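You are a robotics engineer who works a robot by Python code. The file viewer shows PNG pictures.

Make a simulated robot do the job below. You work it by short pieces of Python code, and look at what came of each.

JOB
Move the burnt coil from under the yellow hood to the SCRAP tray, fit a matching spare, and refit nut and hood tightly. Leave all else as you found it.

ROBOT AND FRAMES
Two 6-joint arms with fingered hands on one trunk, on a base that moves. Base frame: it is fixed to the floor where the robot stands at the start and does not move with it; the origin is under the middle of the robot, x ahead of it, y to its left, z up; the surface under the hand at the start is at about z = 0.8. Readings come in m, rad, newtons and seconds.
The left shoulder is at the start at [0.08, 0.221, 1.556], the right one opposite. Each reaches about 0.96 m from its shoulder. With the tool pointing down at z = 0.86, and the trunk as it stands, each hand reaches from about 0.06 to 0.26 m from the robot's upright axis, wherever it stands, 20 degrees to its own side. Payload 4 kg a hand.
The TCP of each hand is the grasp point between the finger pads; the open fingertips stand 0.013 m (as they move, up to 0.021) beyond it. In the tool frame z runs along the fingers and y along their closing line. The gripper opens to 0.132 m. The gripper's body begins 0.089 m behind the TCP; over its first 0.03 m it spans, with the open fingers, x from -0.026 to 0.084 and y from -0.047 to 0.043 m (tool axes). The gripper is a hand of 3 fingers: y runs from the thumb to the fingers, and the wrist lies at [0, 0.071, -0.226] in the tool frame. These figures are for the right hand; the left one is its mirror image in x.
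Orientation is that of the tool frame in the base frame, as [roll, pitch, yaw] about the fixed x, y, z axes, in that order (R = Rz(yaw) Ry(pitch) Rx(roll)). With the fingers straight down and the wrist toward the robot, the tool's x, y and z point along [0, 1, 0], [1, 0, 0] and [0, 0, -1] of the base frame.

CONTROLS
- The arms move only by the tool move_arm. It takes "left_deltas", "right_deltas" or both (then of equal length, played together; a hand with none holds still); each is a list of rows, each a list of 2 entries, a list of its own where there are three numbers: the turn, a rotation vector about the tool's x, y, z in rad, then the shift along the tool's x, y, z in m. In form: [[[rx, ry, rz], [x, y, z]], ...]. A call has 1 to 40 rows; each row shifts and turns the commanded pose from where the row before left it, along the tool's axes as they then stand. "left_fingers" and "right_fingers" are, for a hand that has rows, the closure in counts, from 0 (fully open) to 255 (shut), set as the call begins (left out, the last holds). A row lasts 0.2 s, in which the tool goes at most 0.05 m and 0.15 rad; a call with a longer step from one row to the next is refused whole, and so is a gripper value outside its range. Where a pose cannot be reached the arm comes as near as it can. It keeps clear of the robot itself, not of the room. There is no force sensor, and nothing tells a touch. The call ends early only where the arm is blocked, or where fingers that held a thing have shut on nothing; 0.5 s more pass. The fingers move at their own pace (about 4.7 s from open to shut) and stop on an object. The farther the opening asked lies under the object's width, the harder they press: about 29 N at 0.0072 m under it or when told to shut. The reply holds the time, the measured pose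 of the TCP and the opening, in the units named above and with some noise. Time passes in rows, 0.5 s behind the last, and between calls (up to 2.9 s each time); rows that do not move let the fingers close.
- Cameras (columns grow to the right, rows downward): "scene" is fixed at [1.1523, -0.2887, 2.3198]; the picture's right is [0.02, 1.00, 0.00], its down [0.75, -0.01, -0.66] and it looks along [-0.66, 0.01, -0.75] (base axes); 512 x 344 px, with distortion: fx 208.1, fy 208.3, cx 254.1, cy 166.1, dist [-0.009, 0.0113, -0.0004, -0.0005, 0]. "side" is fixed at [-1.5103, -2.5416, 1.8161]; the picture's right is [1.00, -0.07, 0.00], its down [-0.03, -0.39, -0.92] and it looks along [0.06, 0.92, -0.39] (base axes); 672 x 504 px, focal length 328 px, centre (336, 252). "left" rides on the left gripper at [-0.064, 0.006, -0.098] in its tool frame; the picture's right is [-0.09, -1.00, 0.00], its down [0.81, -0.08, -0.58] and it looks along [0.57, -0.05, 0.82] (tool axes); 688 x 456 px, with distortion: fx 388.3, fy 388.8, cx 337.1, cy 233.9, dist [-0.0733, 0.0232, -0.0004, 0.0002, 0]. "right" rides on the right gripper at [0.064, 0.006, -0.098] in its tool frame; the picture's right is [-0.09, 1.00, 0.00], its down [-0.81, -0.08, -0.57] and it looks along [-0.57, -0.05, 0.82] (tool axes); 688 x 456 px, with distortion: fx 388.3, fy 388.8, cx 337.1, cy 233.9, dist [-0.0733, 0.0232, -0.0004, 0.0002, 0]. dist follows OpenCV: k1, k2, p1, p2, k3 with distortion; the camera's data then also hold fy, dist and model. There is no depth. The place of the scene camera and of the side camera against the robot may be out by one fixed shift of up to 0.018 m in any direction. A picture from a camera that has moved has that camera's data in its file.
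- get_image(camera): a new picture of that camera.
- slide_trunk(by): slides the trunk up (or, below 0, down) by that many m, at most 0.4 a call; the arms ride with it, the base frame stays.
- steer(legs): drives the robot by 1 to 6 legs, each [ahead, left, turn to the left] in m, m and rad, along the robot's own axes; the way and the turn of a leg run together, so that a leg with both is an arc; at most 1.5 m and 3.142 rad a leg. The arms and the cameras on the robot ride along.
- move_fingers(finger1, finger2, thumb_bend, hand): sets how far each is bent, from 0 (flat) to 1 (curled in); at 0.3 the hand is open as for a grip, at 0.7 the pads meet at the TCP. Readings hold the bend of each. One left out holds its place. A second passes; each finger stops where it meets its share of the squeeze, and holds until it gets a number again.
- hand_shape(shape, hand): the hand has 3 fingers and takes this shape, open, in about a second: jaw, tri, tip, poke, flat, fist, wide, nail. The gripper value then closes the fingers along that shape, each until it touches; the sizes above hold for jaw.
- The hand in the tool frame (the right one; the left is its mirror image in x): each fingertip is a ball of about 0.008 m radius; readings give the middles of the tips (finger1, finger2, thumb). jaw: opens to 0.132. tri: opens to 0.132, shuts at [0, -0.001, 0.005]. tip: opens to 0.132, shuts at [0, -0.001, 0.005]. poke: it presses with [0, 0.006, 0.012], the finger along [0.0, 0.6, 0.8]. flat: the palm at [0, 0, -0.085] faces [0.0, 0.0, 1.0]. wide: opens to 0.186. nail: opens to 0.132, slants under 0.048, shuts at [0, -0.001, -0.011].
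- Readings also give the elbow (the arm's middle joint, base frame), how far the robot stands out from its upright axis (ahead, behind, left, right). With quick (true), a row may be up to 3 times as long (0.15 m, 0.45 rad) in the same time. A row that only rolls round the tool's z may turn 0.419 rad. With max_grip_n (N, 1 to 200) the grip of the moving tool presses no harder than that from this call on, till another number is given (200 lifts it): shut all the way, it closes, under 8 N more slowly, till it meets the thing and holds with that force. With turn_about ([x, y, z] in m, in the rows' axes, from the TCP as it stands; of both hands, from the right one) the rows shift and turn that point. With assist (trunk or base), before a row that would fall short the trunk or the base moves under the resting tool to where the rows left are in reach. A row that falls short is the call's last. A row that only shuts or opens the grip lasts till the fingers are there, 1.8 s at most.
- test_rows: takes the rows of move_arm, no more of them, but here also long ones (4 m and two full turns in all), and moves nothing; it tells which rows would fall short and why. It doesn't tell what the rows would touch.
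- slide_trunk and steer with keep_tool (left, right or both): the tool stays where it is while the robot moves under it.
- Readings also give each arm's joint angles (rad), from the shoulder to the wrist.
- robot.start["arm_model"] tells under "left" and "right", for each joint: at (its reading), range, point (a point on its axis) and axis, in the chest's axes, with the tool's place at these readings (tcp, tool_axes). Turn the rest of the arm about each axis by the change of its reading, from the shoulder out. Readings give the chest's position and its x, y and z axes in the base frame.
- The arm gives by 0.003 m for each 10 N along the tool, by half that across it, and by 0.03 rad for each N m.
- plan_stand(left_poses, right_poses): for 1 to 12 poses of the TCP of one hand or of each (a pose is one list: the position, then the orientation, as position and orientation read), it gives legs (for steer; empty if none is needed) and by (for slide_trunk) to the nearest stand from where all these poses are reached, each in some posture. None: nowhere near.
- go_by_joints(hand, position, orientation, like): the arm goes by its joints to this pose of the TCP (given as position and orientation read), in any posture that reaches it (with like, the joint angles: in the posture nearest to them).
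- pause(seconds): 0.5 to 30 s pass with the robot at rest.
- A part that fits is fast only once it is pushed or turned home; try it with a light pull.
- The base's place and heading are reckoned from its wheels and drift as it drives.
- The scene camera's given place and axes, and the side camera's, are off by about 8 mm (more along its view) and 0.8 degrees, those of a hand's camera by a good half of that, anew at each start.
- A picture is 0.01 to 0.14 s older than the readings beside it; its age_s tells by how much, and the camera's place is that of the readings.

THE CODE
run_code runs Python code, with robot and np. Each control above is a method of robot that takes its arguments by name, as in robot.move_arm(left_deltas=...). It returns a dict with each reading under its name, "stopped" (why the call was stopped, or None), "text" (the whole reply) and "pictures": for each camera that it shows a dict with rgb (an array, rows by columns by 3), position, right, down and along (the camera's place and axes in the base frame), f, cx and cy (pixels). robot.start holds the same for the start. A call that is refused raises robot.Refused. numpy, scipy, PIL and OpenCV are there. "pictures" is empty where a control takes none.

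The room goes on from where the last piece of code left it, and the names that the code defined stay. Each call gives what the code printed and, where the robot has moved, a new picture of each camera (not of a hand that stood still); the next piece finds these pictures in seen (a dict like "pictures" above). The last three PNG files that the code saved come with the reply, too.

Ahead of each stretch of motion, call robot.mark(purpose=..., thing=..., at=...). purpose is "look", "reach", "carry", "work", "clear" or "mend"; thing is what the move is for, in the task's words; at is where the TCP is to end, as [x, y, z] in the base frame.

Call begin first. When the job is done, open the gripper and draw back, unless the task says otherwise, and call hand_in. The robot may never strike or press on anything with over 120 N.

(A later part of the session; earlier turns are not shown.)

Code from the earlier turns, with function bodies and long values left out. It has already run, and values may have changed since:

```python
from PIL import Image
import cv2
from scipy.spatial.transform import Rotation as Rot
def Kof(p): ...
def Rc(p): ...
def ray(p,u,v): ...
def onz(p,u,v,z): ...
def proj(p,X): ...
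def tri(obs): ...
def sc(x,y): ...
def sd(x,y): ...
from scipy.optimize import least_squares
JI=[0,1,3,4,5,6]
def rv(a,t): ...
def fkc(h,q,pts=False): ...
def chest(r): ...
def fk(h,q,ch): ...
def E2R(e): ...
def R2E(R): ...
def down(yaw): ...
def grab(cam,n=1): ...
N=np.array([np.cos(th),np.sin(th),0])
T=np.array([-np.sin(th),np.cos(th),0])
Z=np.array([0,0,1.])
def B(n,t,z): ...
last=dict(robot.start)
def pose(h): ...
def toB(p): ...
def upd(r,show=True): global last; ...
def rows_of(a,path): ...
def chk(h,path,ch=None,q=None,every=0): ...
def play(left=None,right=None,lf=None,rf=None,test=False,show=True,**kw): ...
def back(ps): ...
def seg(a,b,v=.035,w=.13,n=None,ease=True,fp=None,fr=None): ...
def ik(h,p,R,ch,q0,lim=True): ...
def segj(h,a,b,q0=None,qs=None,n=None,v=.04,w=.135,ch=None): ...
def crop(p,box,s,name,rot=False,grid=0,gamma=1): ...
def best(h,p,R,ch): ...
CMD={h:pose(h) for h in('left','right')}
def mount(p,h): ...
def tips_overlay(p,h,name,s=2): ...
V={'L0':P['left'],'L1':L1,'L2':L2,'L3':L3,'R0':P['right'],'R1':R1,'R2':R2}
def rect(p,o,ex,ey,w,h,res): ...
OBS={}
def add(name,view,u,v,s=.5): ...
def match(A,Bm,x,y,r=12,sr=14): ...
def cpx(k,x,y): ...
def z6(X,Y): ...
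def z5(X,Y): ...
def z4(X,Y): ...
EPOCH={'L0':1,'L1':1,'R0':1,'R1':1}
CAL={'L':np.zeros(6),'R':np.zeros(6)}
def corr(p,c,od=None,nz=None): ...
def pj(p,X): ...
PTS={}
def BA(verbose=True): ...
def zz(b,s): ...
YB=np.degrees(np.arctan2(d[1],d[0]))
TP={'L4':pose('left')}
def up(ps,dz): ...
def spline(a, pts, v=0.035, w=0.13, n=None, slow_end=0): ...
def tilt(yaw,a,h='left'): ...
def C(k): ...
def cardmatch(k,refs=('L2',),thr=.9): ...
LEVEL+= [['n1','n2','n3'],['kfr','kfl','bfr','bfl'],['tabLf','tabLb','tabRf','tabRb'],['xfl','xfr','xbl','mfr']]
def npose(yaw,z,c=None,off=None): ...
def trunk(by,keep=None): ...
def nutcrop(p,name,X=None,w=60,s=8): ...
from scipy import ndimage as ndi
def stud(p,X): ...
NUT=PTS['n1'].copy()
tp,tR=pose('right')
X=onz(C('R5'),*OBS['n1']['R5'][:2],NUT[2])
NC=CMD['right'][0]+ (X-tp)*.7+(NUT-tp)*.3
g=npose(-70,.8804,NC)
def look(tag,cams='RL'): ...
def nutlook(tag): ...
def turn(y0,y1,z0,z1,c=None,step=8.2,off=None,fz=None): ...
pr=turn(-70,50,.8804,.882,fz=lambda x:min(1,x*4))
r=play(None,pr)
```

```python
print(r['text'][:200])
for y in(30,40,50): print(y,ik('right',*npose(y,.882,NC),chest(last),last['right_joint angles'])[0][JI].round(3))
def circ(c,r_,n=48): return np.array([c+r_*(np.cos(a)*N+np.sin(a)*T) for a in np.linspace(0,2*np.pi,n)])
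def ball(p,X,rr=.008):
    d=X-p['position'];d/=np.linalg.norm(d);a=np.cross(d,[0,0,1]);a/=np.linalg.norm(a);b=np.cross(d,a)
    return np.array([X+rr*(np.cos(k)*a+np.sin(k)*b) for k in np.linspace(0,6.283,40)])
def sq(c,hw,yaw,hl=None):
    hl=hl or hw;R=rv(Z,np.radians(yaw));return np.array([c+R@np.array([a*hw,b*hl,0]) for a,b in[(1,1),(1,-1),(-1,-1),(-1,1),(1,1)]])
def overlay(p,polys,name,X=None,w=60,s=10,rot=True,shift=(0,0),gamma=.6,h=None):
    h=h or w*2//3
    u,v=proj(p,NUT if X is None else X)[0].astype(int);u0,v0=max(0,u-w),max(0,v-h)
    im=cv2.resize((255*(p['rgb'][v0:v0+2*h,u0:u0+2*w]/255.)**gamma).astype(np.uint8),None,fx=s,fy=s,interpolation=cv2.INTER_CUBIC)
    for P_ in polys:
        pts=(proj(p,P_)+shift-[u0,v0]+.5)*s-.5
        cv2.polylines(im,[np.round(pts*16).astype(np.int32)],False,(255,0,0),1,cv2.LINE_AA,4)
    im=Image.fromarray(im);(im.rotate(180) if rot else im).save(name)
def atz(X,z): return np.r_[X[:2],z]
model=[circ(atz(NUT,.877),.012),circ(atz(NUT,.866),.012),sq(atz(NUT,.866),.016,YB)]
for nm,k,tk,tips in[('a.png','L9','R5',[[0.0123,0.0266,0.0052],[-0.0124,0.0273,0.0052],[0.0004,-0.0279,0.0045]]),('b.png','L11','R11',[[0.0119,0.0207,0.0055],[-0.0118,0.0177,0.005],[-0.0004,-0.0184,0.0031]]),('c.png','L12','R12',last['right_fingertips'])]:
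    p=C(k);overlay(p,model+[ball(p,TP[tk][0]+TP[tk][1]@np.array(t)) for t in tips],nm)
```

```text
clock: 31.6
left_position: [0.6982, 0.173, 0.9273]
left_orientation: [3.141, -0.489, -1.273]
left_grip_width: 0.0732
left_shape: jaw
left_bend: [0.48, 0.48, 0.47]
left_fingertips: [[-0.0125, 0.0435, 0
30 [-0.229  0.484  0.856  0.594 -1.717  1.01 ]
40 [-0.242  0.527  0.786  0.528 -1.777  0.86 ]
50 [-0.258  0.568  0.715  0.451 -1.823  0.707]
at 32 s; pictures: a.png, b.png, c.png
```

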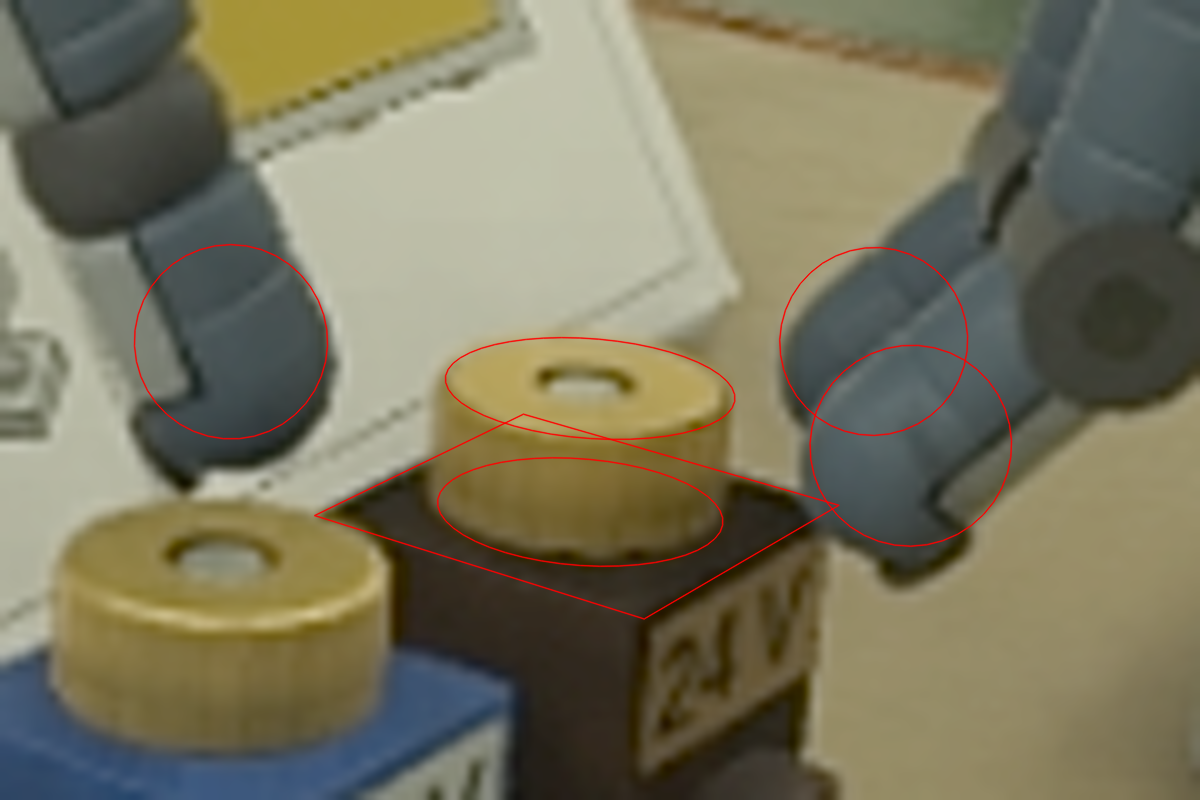

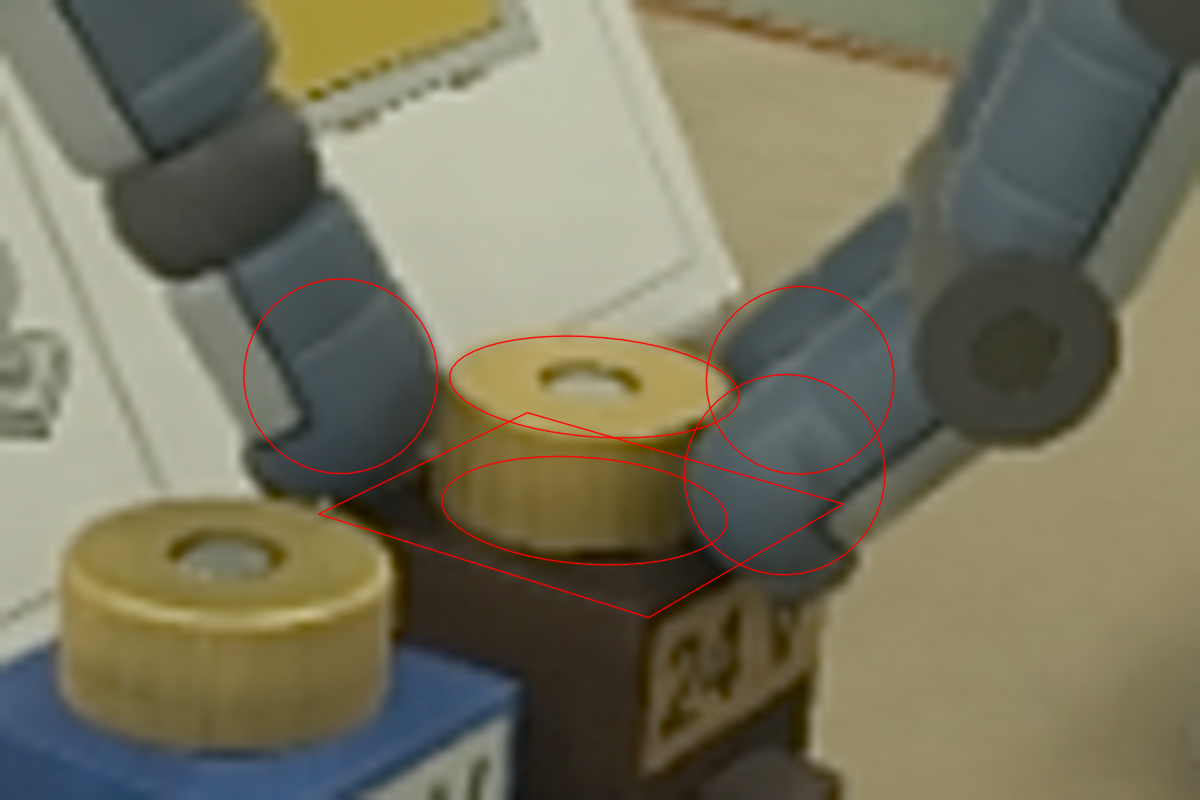

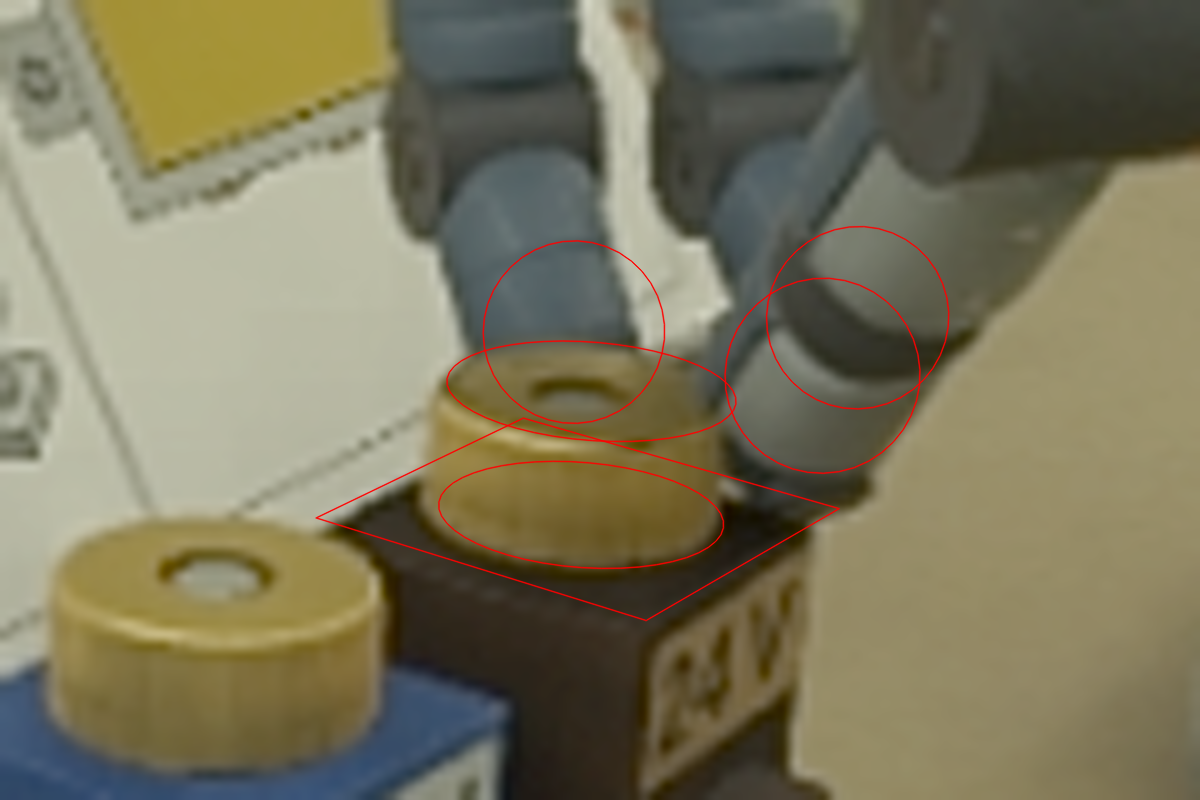

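```python
NC=NUT.copy()
g=npose(40,.884,NC)
robot.mark(purpose="mend",thing="nut",at=g[0].tolist())
a=CMD['right']
pr=[up(a,.001),up(a,.002),up(a,.004)]+seg(up(a,.004),g,n=3)
r=play(None,pr,rf=176)
nutlook('13')
tp,tR=pose('right');print('direct',tR.T@(onz(C('R13'),*stud(C('R13'),NUT),NUT[2])-tp))
p=C('L13');overlay(p,model+[ball(p,tp+tR@np.array(t)) for t in last['right_fingertips']],'a.png')
```

```text
left B [0.6352 0.3347 0.9276] rpy [-179.9  -28.   -73.1] w 0.0732 bend [0.48, 0.48, 0.47] q [-0.157, -0.33, 0.0, 1.892, -0.199, -0.752, -2.18]
right B [0.7362 0.1635 0.8845] rpy [-179.6   -1.1   40.6] w 0.04 bend [0.57, 0.58, 0.58] q [-0.243, 0.515, 0.0, 0.819, 0.538, -1.791, 0.848]
t 33.3 chest [0.2323, 0.1565, 1.5348] base [0.2274, 0.1577, -0.239]
right err mm [2.  3.3 0.5] rot deg [ 1.14 -0.28  0.57]
[[0.0113, 0.0294, 0.0054], [-0.0119, 0.0275, 0.0064], [0.0006, -0.0291, 0.0039]] (np.float64(341.6392071210748), np.float64(213.85718701063217))
direct [-0.0046  0.0021  0.0076]
at 33 s; pictures: scene, right, side, b.png, a.png
```

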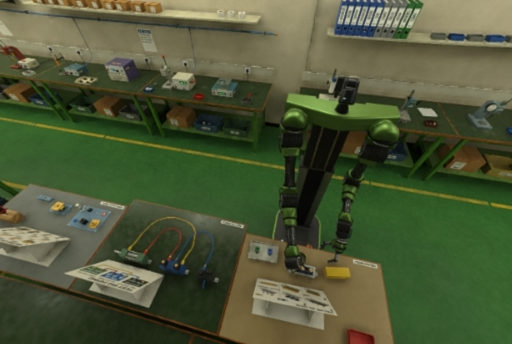

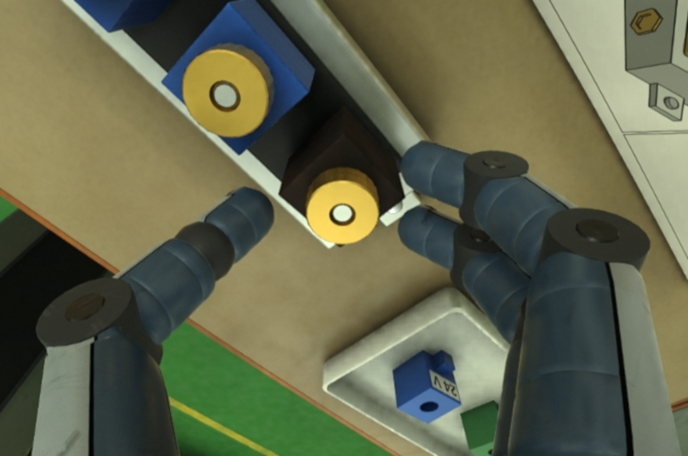

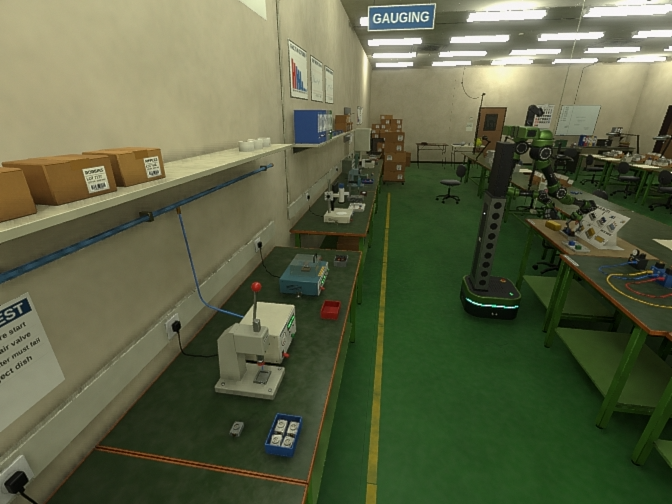

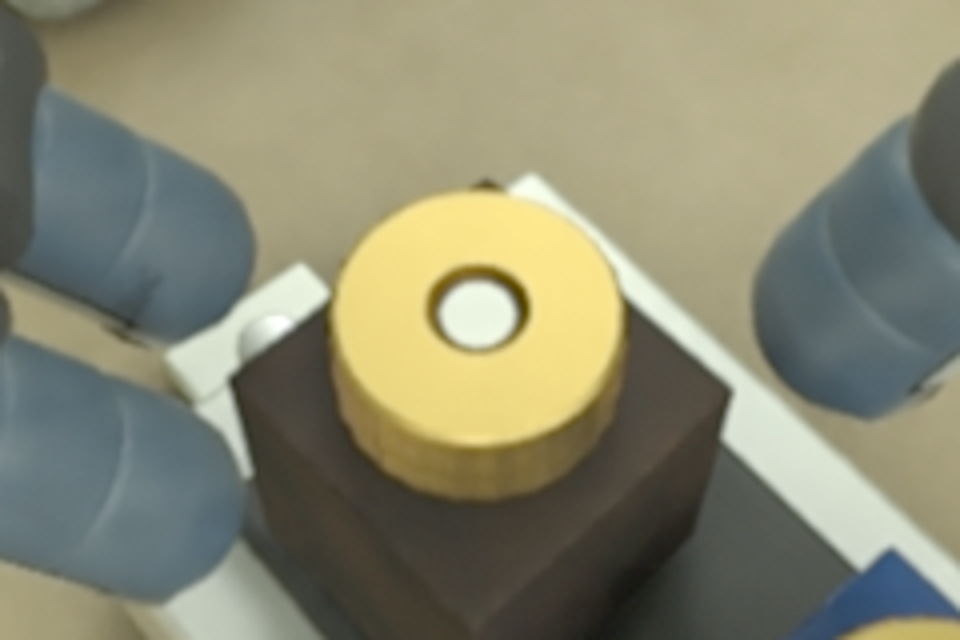

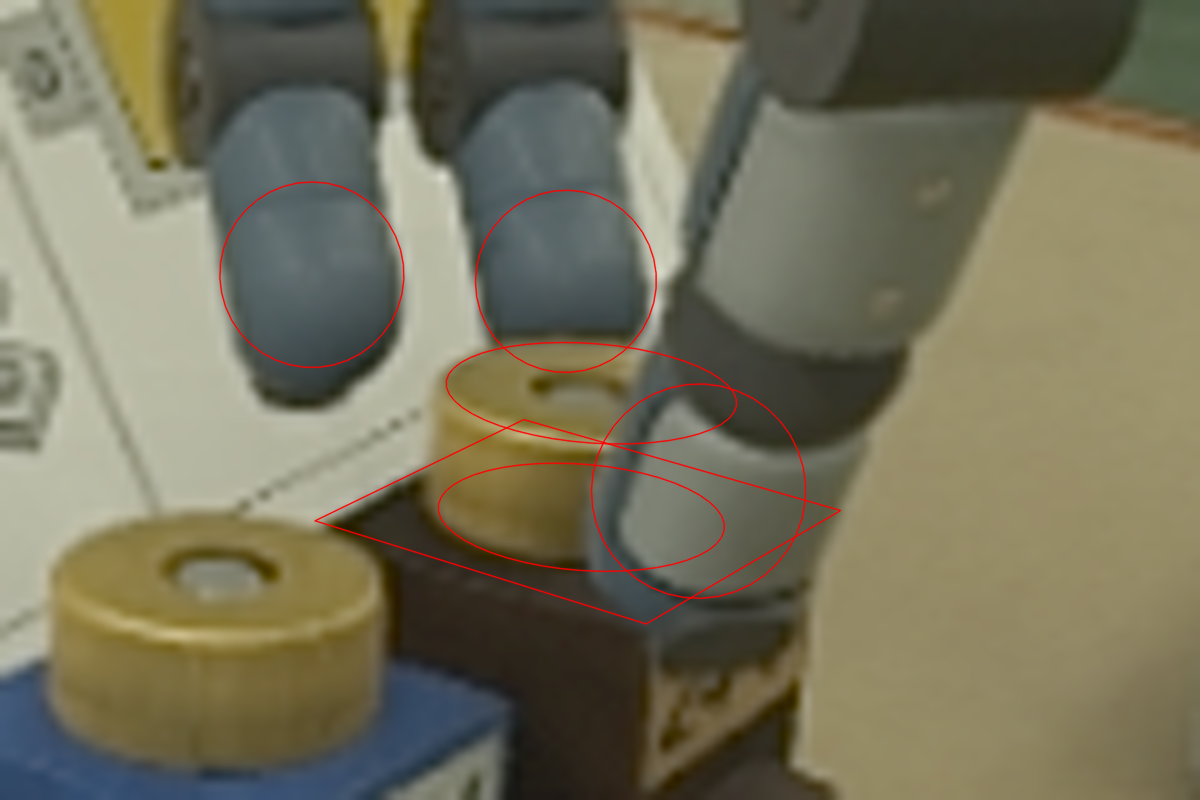

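```python
def stud(p,X,uv=None):
    u,v=proj(p,X)[0] if uv is None else uv;d=np.linalg.norm(X-p['position']);r=int(.0085/d*388)+1;u0,v0=int(u)-r,int(v)-r
    if u0<0 or v0<0 or u0+2*r>688 or v0+2*r>456: return None
    a=cv2.resize(p['rgb'][v0:v0+2*r,u0:u0+2*r].astype(np.float32),None,fx=8,fy=8,interpolation=cv2.INTER_CUBIC)
    b=a[...,2]-.35*a[...,0];yy,xx=np.mgrid[:16*r,:16*r];w=(yy-8*r)**2+(xx-8*r)**2<(4.5*r)**2
    bs=cv2.GaussianBlur(b,(0,0),r*.5);j,i=np.unravel_index(np.where(w,bs,-99).argmax(),b.shape)
    m=b>.5*(b[j,i]+np.percentile(b,25));lb,n=ndi.label(m);m=ndi.binary_fill_holes(lb==lb[j,i])
    if m[0].any() or m[-1].any() or m[:,0].any() or m[:,-1].any(): return None
    cy,cx=ndi.center_of_mass(m);return np.array([u0+(cx+.5)/8-.5,v0+(cy+.5)/8-.5])
for k in('R3','R4','R5','R6','R11','R12','R13','L8','L9','L11','L12','L13'):
    o=[]
    for nm in('n1','n2','n3'):
        s=stud(C(k),PTS[nm]);o.append(None if s is None else (s-proj(C(k),PTS[nm])[0]).round(2))
    print(k,o)
def loc(k,names=('n1','n2','n3'),pr=True):
    p=C(k);ob=[(PTS[n],stud(p,PTS[n])) for n in names];ob=[(X,s) for X,s in ob if s is not None]
    def f(x): return np.concatenate([(pj(corr(p,np.zeros(6),nz=x),X)[0]-s)/.3 for X,s in ob]+[x/([.002]*3+[.002]*3)])
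    s=least_squares(f,np.zeros(6),x_scale=.001);q=corr(p,np.zeros(6),nz=s.x)
    dR=Rot.from_rotvec(s.x[3:]).as_matrix();tp=q['position']+dR@(TP[k][0]-p['position']);tR=dR@TP[k][1]
    if pr: print(k,len(ob),'shift',(toB(tp-TP[k][0])*1000).round(1),'res',np.abs(s.fun[:-6]*.3).max().round(2),'stud top in tool',(tR.T@(PTS['n1']-tp)*1000).round(1))
    return q,(tp,tR)
for k in('R5','R6','R11','R12','R13'): loc(k)
```

```text
R3 [array([ 0.55, -0.37]), array([ 1.31, -0.5 ]), array([3.88, 2.23])]
R4 [array([-0.22, -2.65]), array([-0.69, -1.87]), array([-0.8 , -1.39])]
R5 [array([-1.37,  2.28]), array([-1.06,  1.85]), array([-0.69,  1.48])]
R6 [array([ 0.31, -2.9 ]), array([ 0.22, -2.13]), array([ 0.23, -1.71])]
R11 [array([ 0.3 , -1.81]), array([ 0.61, -2.03]), array([ 0.77, -2.13])]
R12 [array([2.74, 1.62]), None, None]
R13 [array([-0.41,  0.45]), array([-2.83, -1.68]), None]
L8 [array([-0.84,  1.21]), array([-0.99,  0.77]), array([-0.76,  0.4 ])]
L9 [array([ 0.69, -0.19]), array([ 0.46, -0.28]), array([ 0.67, -0.44])]
L11 [array([ 0.52, -0.17]), array([ 0.96, -0.15]), array([ 0.59, -0.47])]
L12 [None, None, None]
L13 [None, None, array([ 1.6 , -1.85])]
R5 3 shift [-0.1 -0.8 -0.3] res 0.07 stud top in tool [-1.2  1.5  6.1]
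R6 3 shift [-0.3  0.8  0.3] res 0.06 stud top in tool [1.5 2.8 3.7]
R11 3 shift [0.1 0.1 1.1] res 0.04 stud top in tool [0.5 2.7 4.1]
R12 1 shift [-0.3  0.8 -0.2] res 0.0 stud top in tool [17.9 -1.8  1.9]
R13 2 shift [-0.5 -0.8 -1.9] res 0.05 stud top in tool [-3.1  2.4  5.7]
at 33 s; pictures: none, as the robot has not moved
```

```python
for k in('R3','R4','R5','R6','R11','R13','L8','L9','L11'):
    for nm in('n1','n2','n3'):
        s=stud(C(k),PTS[nm])
        if s is not None and not(k=='R3' and nm!='n1'): add(nm,k,*s,s=.2 if k[0]=='R' else .4)
for k in('R6','R11','R12','R13','L11','L12','L13'): cardmatch(k,('L2','L3'))
crop(V['R13'],(150,0,450,270),4,'a.png',grid=10,gamma=.6);crop(V['R13'],(380,335,480,435),8,'b.png',grid=10,gamma=.7);crop(V['R11'],(190,0,480,400),3,'c.png',grid=10,gamma=.6)
```

```text
R6 matches 5
R11 matches 4
R12 matches 1
R13 matches 2
L11 matches 17
L12 matches 15
L13 matches 15
at 33 s; pictures: a.png, b.png, c.png
```

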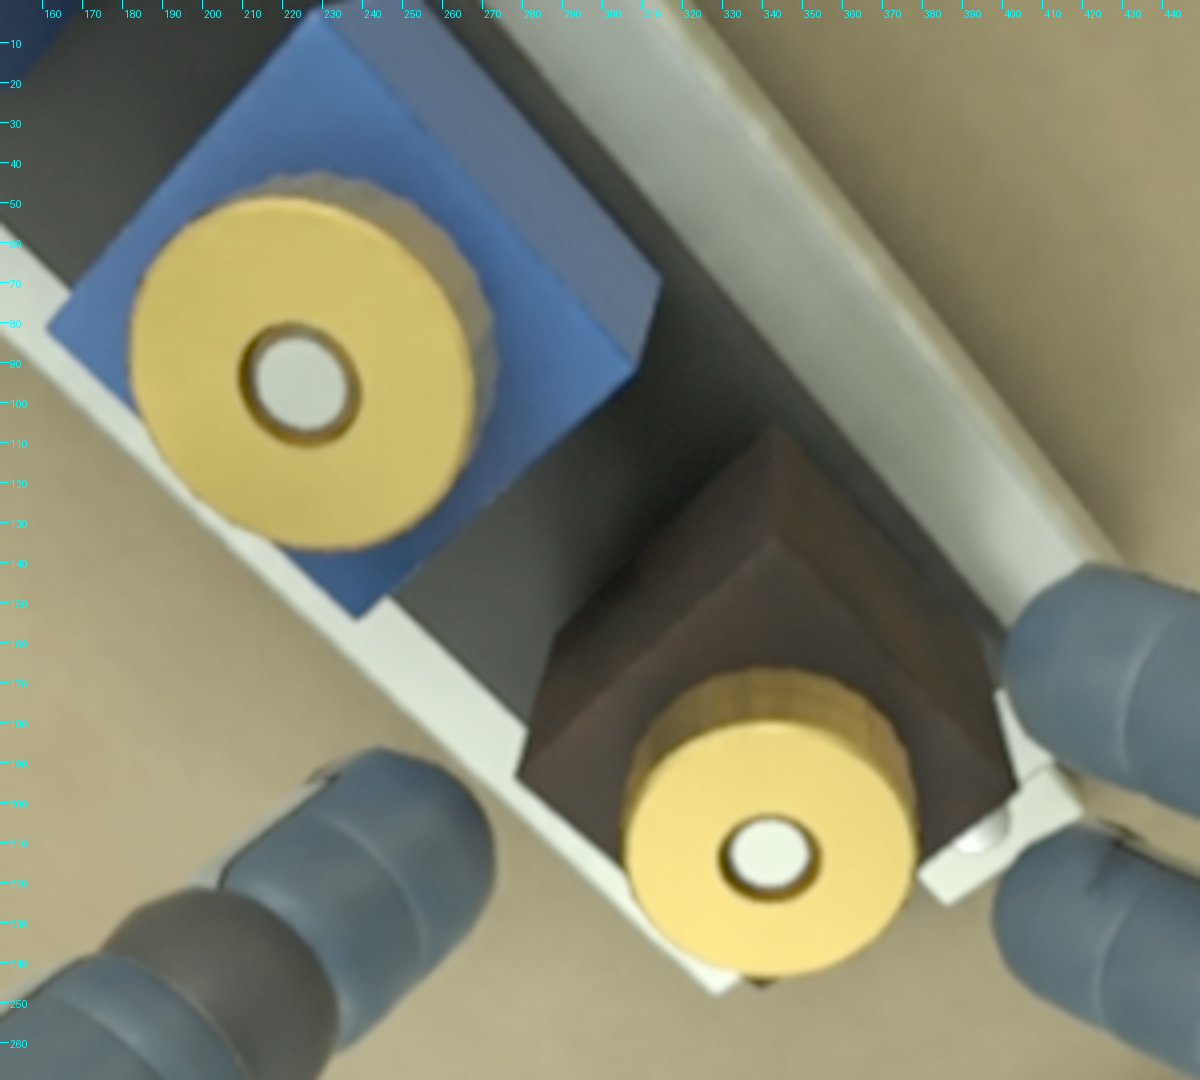

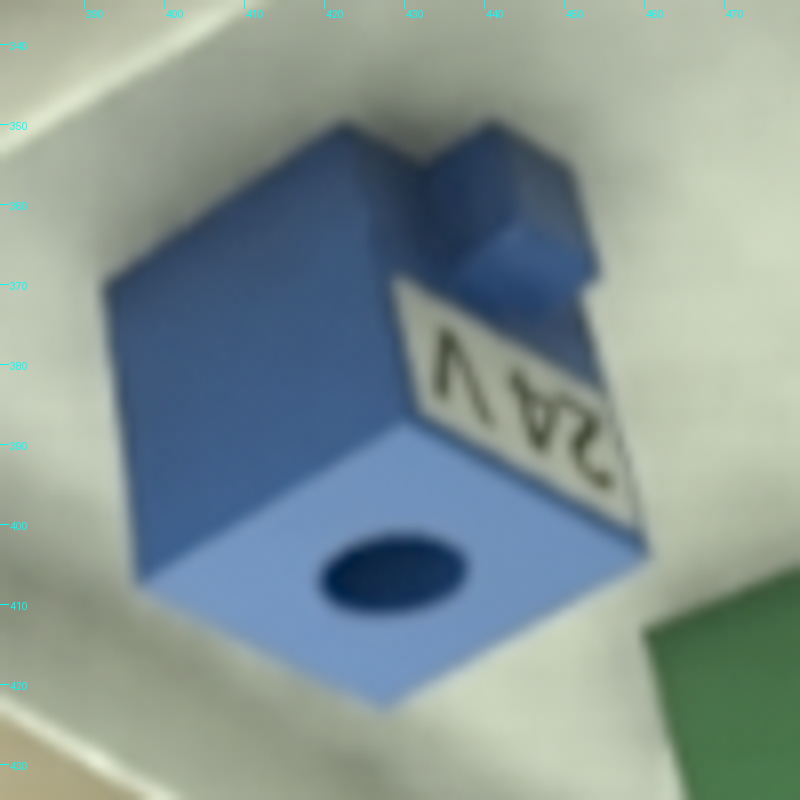

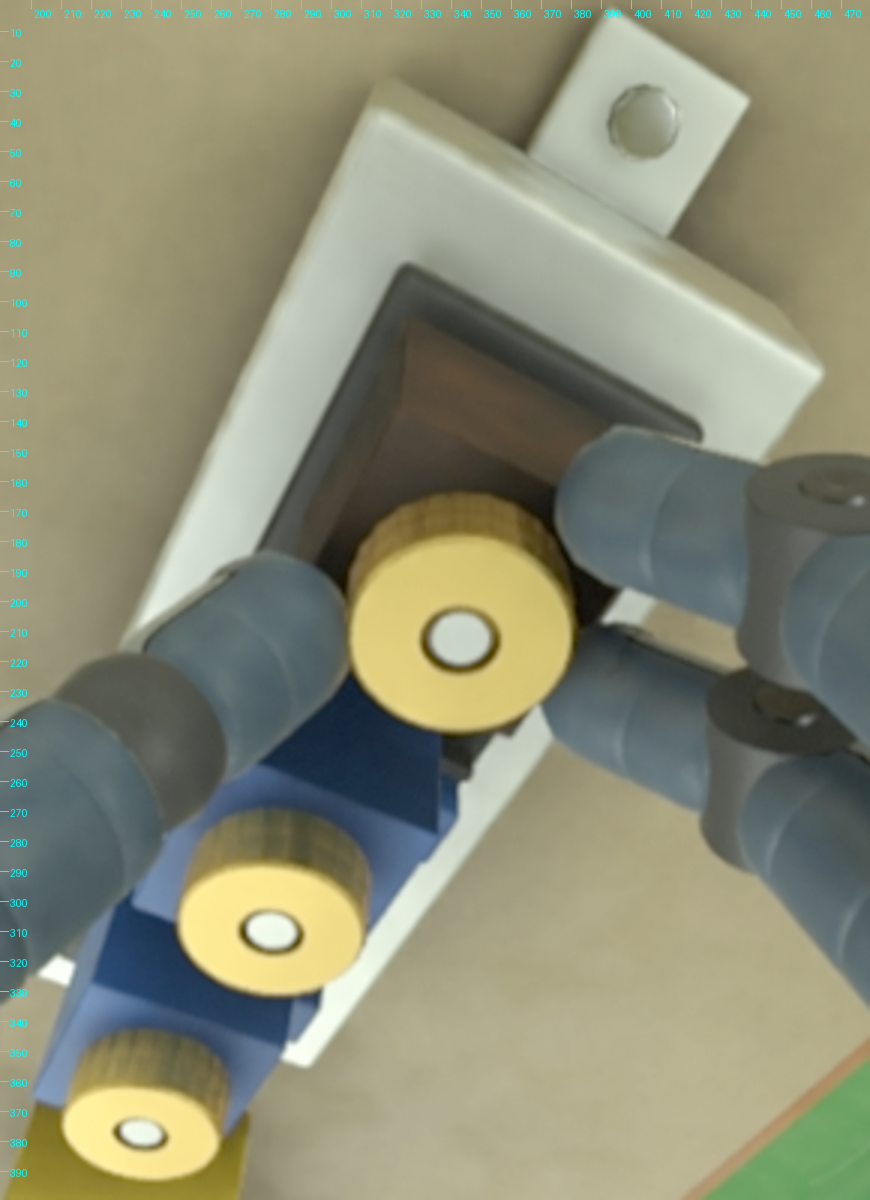

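```python
za=zz((150,0),4);zb=zz((380,335),8);zc=zz((190,0),3)
for nm,a_ in[('mfl',(46,328)),('mfr',(357,620)),('mbr',(637,370)),('mbl',(315,15)),('xfl',(514,776)),('xbl',(775,535)),('xbr',(1019,789)),('xfr',(762,989)),('kfr',(716,995)),('tabRb',(1083,812)),('tabRf',(946,907))]: add(nm,'R13',*za(*a_),s=.5)
for nm,a_ in[('bh',(394,573)),('bpl',(406,422)),('bpr',(652,556)),('bnl',(135,584)),('bnr',(383,714)),('bnl0',(102,287))]: add(nm,'R13',*zb(*a_),s=.4)
for nm,a_ in[('kfr',(824,373)),('kfl',(307,1067)),('tabRf',(750,100)),('tabRb',(611,8)),('mfr',(438,835))]: add(nm,'R11',*zc(*a_),s=.6)
LEVEL[-1]+=['mfl','mbr','mbl']
import inspect
from scipy.sparse import lil_matrix
NZ={}
def BA(verbose=True,sp=.0006,sr=.001):
    names=[k for k,v in OBS.items() if len(v)>1];views=sorted({w for k in names for w in OBS[k]});nv=len(views)
    X0=np.array([tri([(corr(V[w],CAL[w[0]]),u,v) for w,(u,v,s) in OBS[k].items()])[0] for k in names])
    by={w:([i for i,k in enumerate(names) if w in OBS[k]],np.array([OBS[k][w] for k in names if w in OBS[k]])) for w in views}
    LV=[[names.index(k) for k in g if k in names] for g in LEVEL];cache={}
    def f(x,det=False):
        c={'L':x[:6],'R':x[6:12]};od=x[12:15];nz=x[15:15+6*nv].reshape(-1,6);X=x[15+6*nv:].reshape(-1,3);o=[]
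        for j,w in enumerate(views):
            key=(w,c[w[0]].tobytes(),od.tobytes(),nz[j].tobytes())
            if key not in cache: cache[key]=corr(V[w],c[w[0]],od if EPOCH.get(w) else None,nz[j])
            p=cache[key];ii,ob=by[w]
            e=(pj(p,X[ii])-ob[:,:2]);o.append((e/ob[:,2:]).ravel())
            if det: print(w,len(ii),'rms',np.sqrt((e**2).mean()).round(2),'nz',(nz[j]*1000).round(1),[(names[i],ee.round(1)) for i,ee in zip(ii,e) if np.abs(ee).max()>1.5])
        o+=[x[:12]/np.tile([.003]*3+[.005]*3,2),od/[.01,.01,.02],(nz/([sp]*3+[sr]*3)).ravel()]
        for g in LV:
            z=X[g,2]
            if len(z): o.append((z-z.mean())/.0003)
        return np.concatenate(o)
    s=least_squares(f,np.r_[CAL['L'],CAL['R'],np.zeros(3+6*nv),X0.ravel()],loss='soft_l1',f_scale=2,x_scale=.001,max_nfev=25)
    CAL['L'],CAL['R']=s.x[:6],s.x[6:12];sd_=np.sqrt(np.diag(np.linalg.pinv(s.jac.T@s.jac)))
    PTS.update(dict(zip(names,s.x[15+6*nv:].reshape(-1,3))));NZ.update(dict(zip(views,s.x[15:15+6*nv].reshape(-1,6))))
    if verbose: f(s.x,True)
    print('L',(s.x[:6]*1000).round(1),'+-',(sd_[:6]*1000).round(1));print('R',(s.x[6:12]*1000).round(1),'+-',(sd_[6:12]*1000).round(1));print('odo',s.x[12:15])
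BA()
for k in('n1','n2','n3','xfl','xfr','xbl','mfl','mfr','mbl','mbr','kfr','kfl','bh','bpl','bpr','bnl','bnr','bnl0','e1'): print(k,toB(PTS[k]))
NUT=PTS['n1'].copy()
for k in('R5','R6','R11','R13'): loc(k)
```

```text
L1 48 rms 0.31 nz [-0.   0.1  0.7 -0.5 -0.7 -0. ] []
L11 20 rms 0.2 nz [-0.2  0.2 -0.3 -0.2  0.2  0.1] []
L12 15 rms 0.2 nz [-0.4 -0.6  0.5 -0.5 -0.1 -0.5] []
L13 15 rms 0.18 nz [-0.2 -0.3  0.  -0.1 -0.  -0.3] []
L2 48 rms 0.22 nz [-0.2 -0.2  0.1 -0.4  0.2  0.2] []
L3 25 rms 0.27 nz [-0.1  0.  -0.8  0.4 -0.3  0.3] []
L4 4 rms 0.4 nz [-0.1 -0.3  0.2  0.3 -0.3 -0.6] []
L6 13 rms 0.39 nz [ 0.6 -0.1  0.6 -0.8 -0.2  0. ] []
L8 35 rms 0.31 nz [ 0.8  0.2 -1.1  1.5 -0.3  0.3] []
L9 20 rms 0.18 nz [-0.2  0.4 -0.2 -0.1  0.3  0.1] []
R0 4 rms 0.14 nz [ 0.   0.  -0.1  0.1 -0.1  0. ] []
R1 4 rms 0.14 nz [ 0.  -0.1  0.1 -0.1  0.  -0. ] []
R11 12 rms 0.22 nz [ 0.1 -0.1  0.9  0.7 -0.1 -0. ] []
R12 1 rms 0.14 nz [ 0.2  0.5 -0.4  0.4 -0.1  0.1] []
R13 20 rms 0.41 nz [-0.1 -0.3 -1.1  0.1  0.   0.2] [('c24', array([-0.2, -2.1]))]
R2 13 rms 0.41 nz [ 0.4  0.1  0.3  0.6 -0.6  0.1] [('tabRb', array([-1.6,  1. ]))]
R3 17 rms 0.77 nz [ 0.3  0.   0.3  0.1  0.2 -0.2] [('mfr', array([-1.4, -1.9])), ('xfl', array([1.2, 2. ])), ('xbl', array([-0.7,  2.3]))]
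R4 6 rms 0.38 nz [-0.5  0.8 -0.2  0.2  0.6  0.2] []
R5 8 rms 0.35 nz [-0.2 -0.9 -0.3 -0.4  0.4 -0.1] []
R6 8 rms 0.37 nz [-0.1  0.7  0.4 -0.2 -0.1 -0.2] []
L [ 2.9  3.7  1.6 -6.9 -4.3 -3.4] +- [0.6 0.9 1.1 1.2 1.7 1.6]
R [ 1.2  0.9 -2.3 -0.6 -2.7 -2.5] +- [0.4 0.8 1.1 1.4 1.8 1.6]
odo [0.003  0.0027 0.0012]
n1 [0.7359 0.159  0.8767]
n2 [0.7357 0.2091 0.8765]
n3 [0.7355 0.2589 0.8767]
xfl [0.7199 0.1746 0.8658]
xfr [0.721  0.1428 0.8655]
xbl [0.7511 0.1761 0.8655]
mfl [0.7199 0.2249 0.8658]
mfr [0.72   0.1933 0.8656]
mbl [0.7512 0.2251 0.8656]
mbr [0.7516 0.193  0.8657]
kfr [0.6979 0.1246 0.8272]
kfl [0.6976 0.2929 0.8274]
bh [ 0.6645 -0.018   0.8339]
bpl [0.6774 0.0001 0.8338]
bpr [ 0.6827 -0.0309  0.8337]
bnl [ 0.6462 -0.005   0.8338]
bnr [ 0.6516 -0.0362  0.8341]
bnl0 [ 0.6462 -0.0055  0.8026]
e1 [ 0.5698 -0.2134  0.7977]
R5 3 shift [-0.  -0.9 -0.3] res 0.03 stud top in tool [-1.4  1.4  6.2]
R6 3 shift [-0.3  0.7  0.3] res 0.02 stud top in tool [1.3 2.7 3.8]
R11 3 shift [ 0.1 -0.1  1. ] res 0.02 stud top in tool [0.3 2.6 4.2]
R13 2 shift [-0.  -0.3 -1.2] res 0.03 stud top in tool [-3.7  2.2  6.5]
at 33 s; pictures: none, as the robot has not moved
```

```python
CMD['right']=loc('R13')[1];NC=NUT.copy()
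g=npose(40,.8845)
robot.mark(purpose="mend",thing="nut",at=g[0].tolist())
r=play(None,[g]*4,rf=255)
nutlook('14');loc('R14');
```

```text
R13 2 shift [-0.  -0.3 -1.2] res 0.03 stud top in tool [-3.7  2.2  6.5]
left B [0.6352 0.3346 0.9275] rpy [-179.9  -28.   -73.1] w 0.0732 bend [0.48, 0.48, 0.47] q [-0.157, -0.33, 0.0, 1.892, -0.199, -0.75, -2.18]
right B [0.7341 0.1594 0.8856] rpy [-179.9   -0.1   40. ] w 0.0156 bend [0.65, 0.66, 0.64] q [-0.244, 0.51, 0.0, 0.831, 0.529, -1.799, 0.871]
t 34.7 chest [0.2323, 0.1563, 1.5348] base [0.2274, 0.1577, -0.239]
right err mm [-0.  -0.8  1.1] rot deg [ 0.1   0.04 -0.01]
[[0.0125, 0.0144, 0.0058], [-0.011, 0.0146, 0.0045], [0.0005, -0.0176, 0.0043]] [338.8625 202.4764]
R14 2 shift [-0.6  0.5  0.1] res 0.05 stud top in tool [0.6 2.4 9. ]
at 35 s; pictures: scene, right, side, a.png, b.png
```

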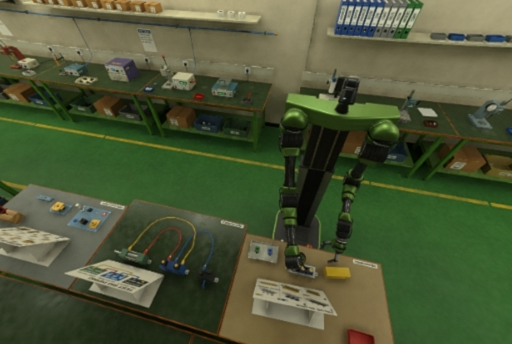

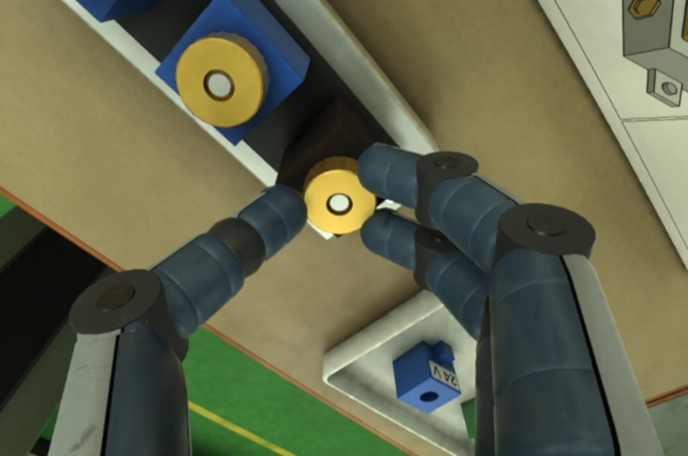

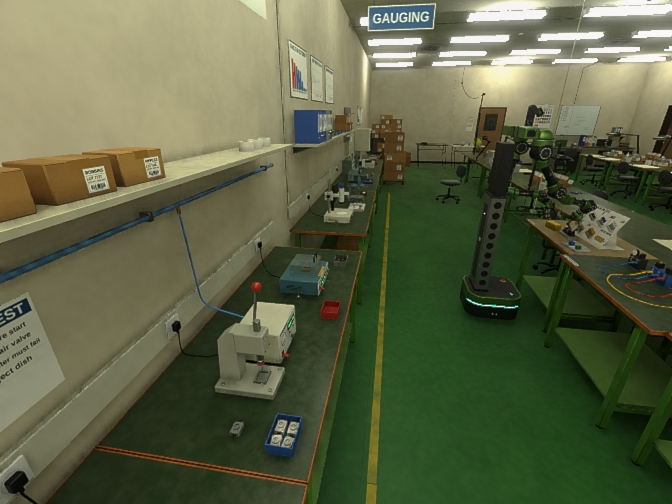

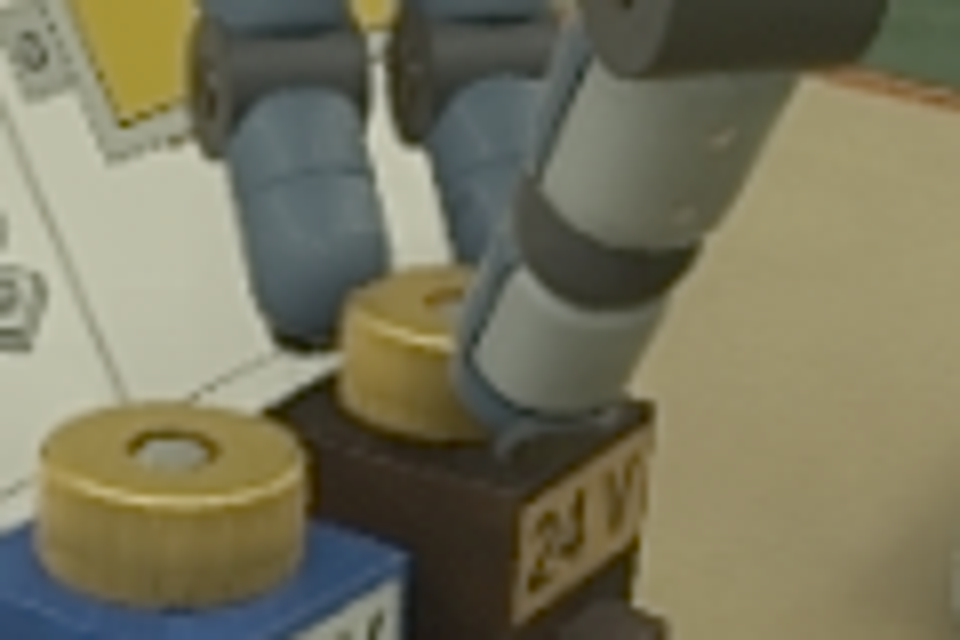

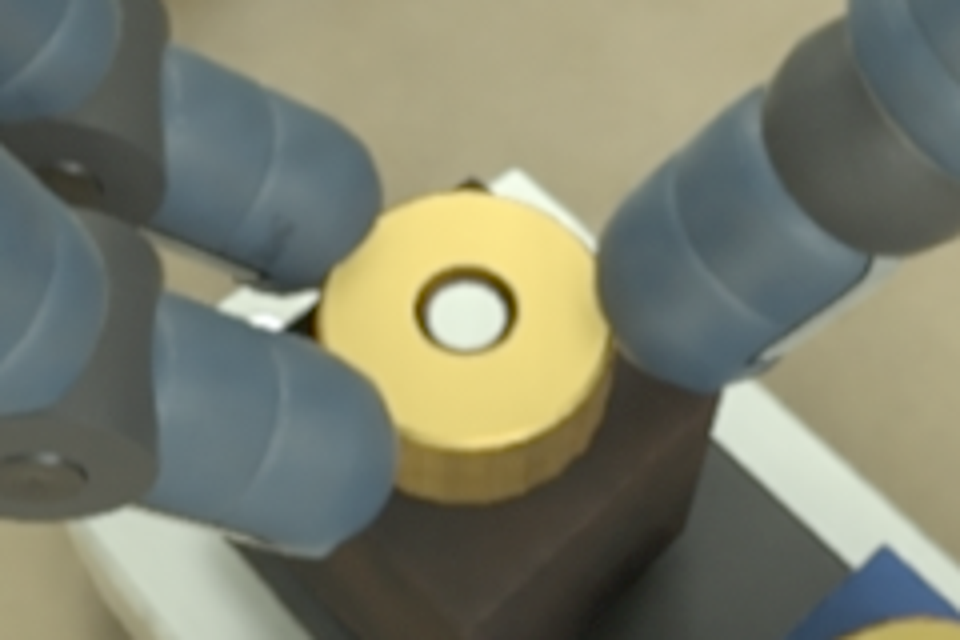

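```python
pr=turn(40,150,.884,.8843,step=6)
robot.mark(purpose="work",thing="nut",at=pr[-1][0].tolist())
r=play(None,pr)
nutlook('15');loc('R15');
```

```text
left B [0.635  0.3351 0.9276] rpy [-179.9  -28.   -73.1] w 0.0732 bend [0.48, 0.48, 0.47] q [-0.155, -0.328, 0.0, 1.892, -0.199, -0.752, -2.18]
right B [0.7352 0.1575 0.8883] rpy [-179.5    0.1  150.5] w 0.013 bend [0.68, 0.68, 0.67] q [-0.456, 0.525, 0.0, 0.812, -0.522, -1.815, -0.845]
t 39.2 chest [0.2333, 0.1585, 1.5356] base [0.2274, 0.1577, -0.239]
right err mm [-0.1  0.6  4. ] rot deg [-0.49  0.08  0.46]
[[0.0116, 0.0116, 0.0043], [-0.0124, 0.0122, 0.0052], [0.0005, -0.0097, 0.0016]] [340.1207 198.6571]
R15 3 shift [-0.3 -0.6  0.5] res 0.26 stud top in tool [-0.4  2.3 12.1]
at 39 s; pictures: scene, right, side, a.png, b.png
```

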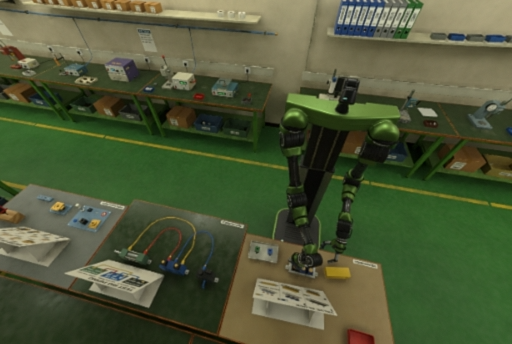

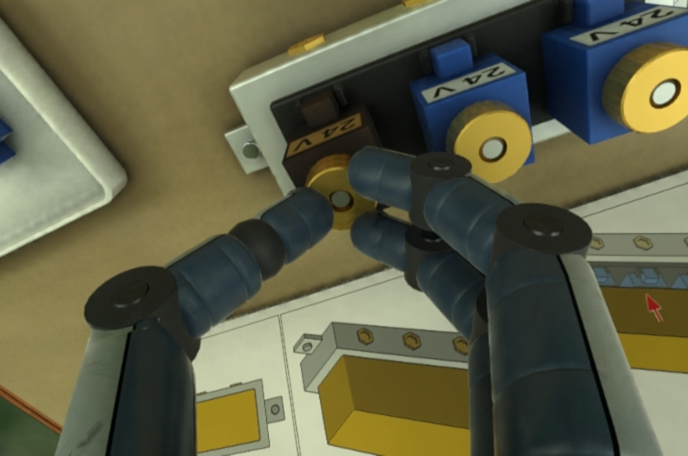

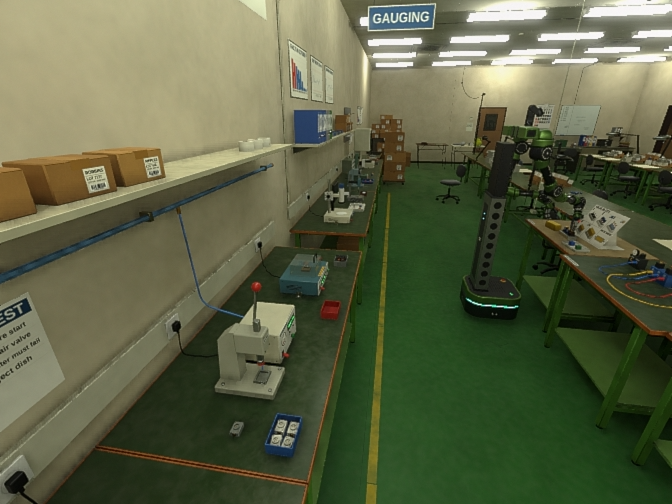

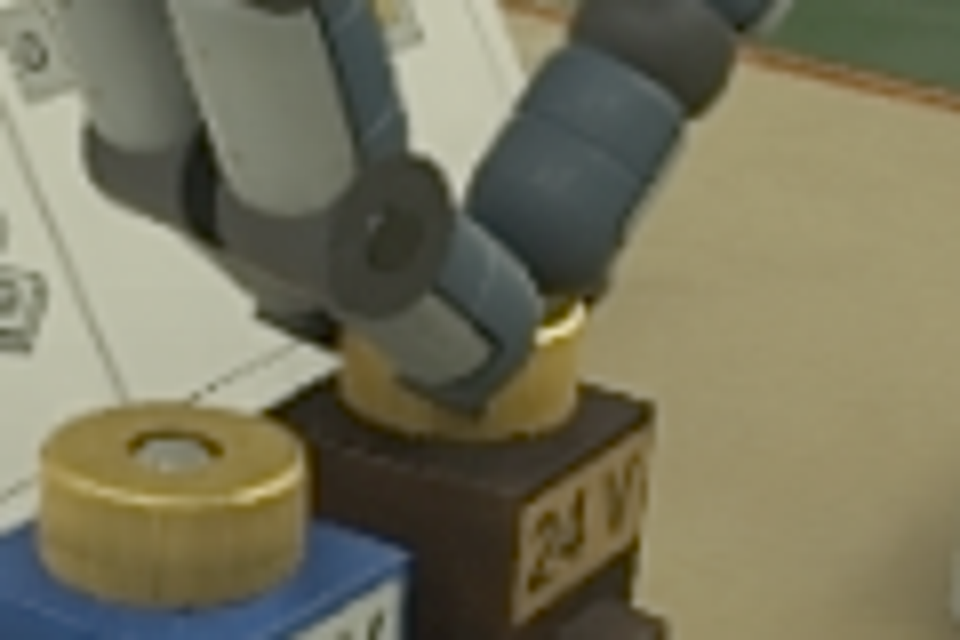

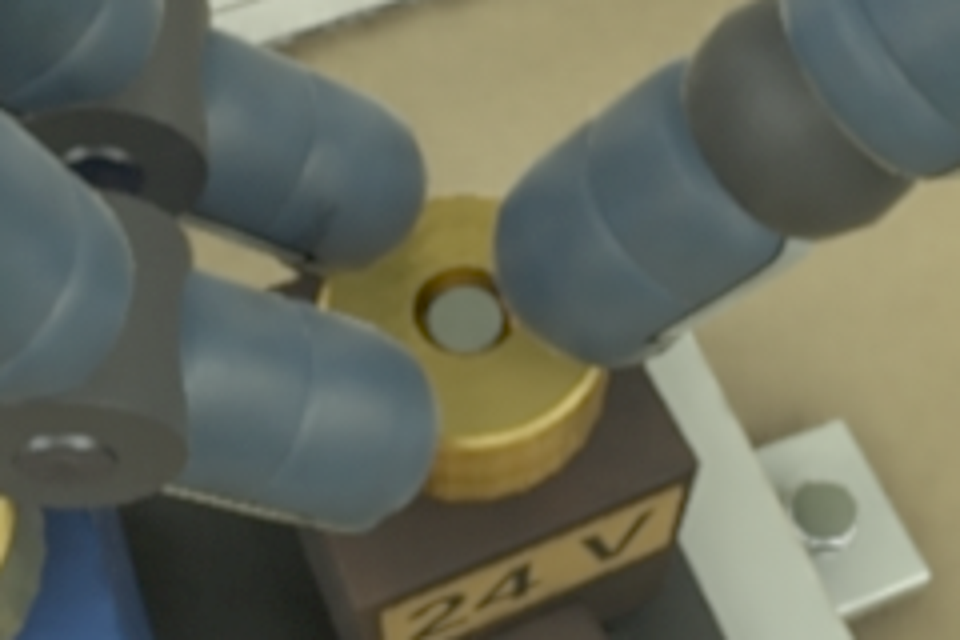

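```python
def samp(p,X,ch=None):
    uv=pj(p,X);a=p['rgb'].astype(float);a=a[...,:2].mean(2) if ch is None else ch(a)
    return ndi.map_coordinates(a,[uv[:,1],uv[:,0]],order=3,mode='nearest')
def hole(p,X,r0=.0041,angs=None,rr=None,ch=None,sign=1):
    # fits the rim of a round hole near X (level plane); gives centre in that plane and radius
    c=X.copy()
    for it in range(3):
        A=np.linspace(0,2*np.pi,36,endpoint=False) if angs is None else angs;rs=r0+(np.linspace(-.0007,.0014,43) if rr is None else rr)
        D_=np.cos(A)[:,None]*N+np.sin(A)[:,None]*T
        v=samp(p,(c+D_[:,None,:]*rs[None,:,None]).reshape(-1,3),ch).reshape(len(A),-1);g=sign*np.gradient(v,axis=1)
        E=c+D_*rs[g.argmax(1)][:,None]
        s=least_squares(lambda x:(np.linalg.norm(E[:,:2]-x[:2],axis=1)-x[2])/.0001,np.r_[c[:2],r0],loss='cauchy',x_scale=.001);c=np.r_[s.x[:2],c[2]]
    return c,s.x[2]
def rise(k,nm='n1'):
    p,_=loc(k,pr=False);X=PTS[nm];c,r_=hole(p,X);s=onz(p,*stud(p,X),X[2]);d=X-p['position'];hd=np.linalg.norm(d[:2])
    return round(((c-s)[:2]@d[:2]/hd)*(-d[2])/hd*1000,2),round(r_*1000,2)
for k in('R5','R6','R11','R12','R13','R14','R15'): print(k,rise(k),rise(k,'n2') if k!='R12' else '')
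ims_=[]
for k in('L9','L12','L14','L15'):
    p=C(k);u,v=proj(p,NUT)[0].astype(int);ims_.append(cv2.resize((255*(p['rgb'][v-35:v+15,u-25:u+55]/255.)**.6).astype(np.uint8),None,fx=9,fy=9,interpolation=cv2.INTER_CUBIC)[::-1,::-1])
Image.fromarray(np.vstack([np.hstack(ims_[:2]),np.hstack(ims_[2:])])).save('a.png')
```

```text
R5 (np.float64(0.42), np.float64(4.27)) (np.float64(0.36), np.float64(4.24))
R6 (np.float64(0.45), np.float64(4.25)) (np.float64(0.33), np.float64(4.23))
R11 (np.float64(0.4), np.float64(4.27)) (np.float64(0.33), np.float64(4.25))
R12 (np.float64(1.1), np.float64(4.33)) 
R13 (np.float64(0.93), np.float64(4.3)) (np.float64(0.55), np.float64(4.33))
R14 (np.float64(0.97), np.float64(4.29)) (np.float64(0.51), np.float64(4.32))
R15 (np.float64(1.36), np.float64(4.31)) (np.float64(0.48), np.float64(4.28))
at 39 s; pictures: a.png
```

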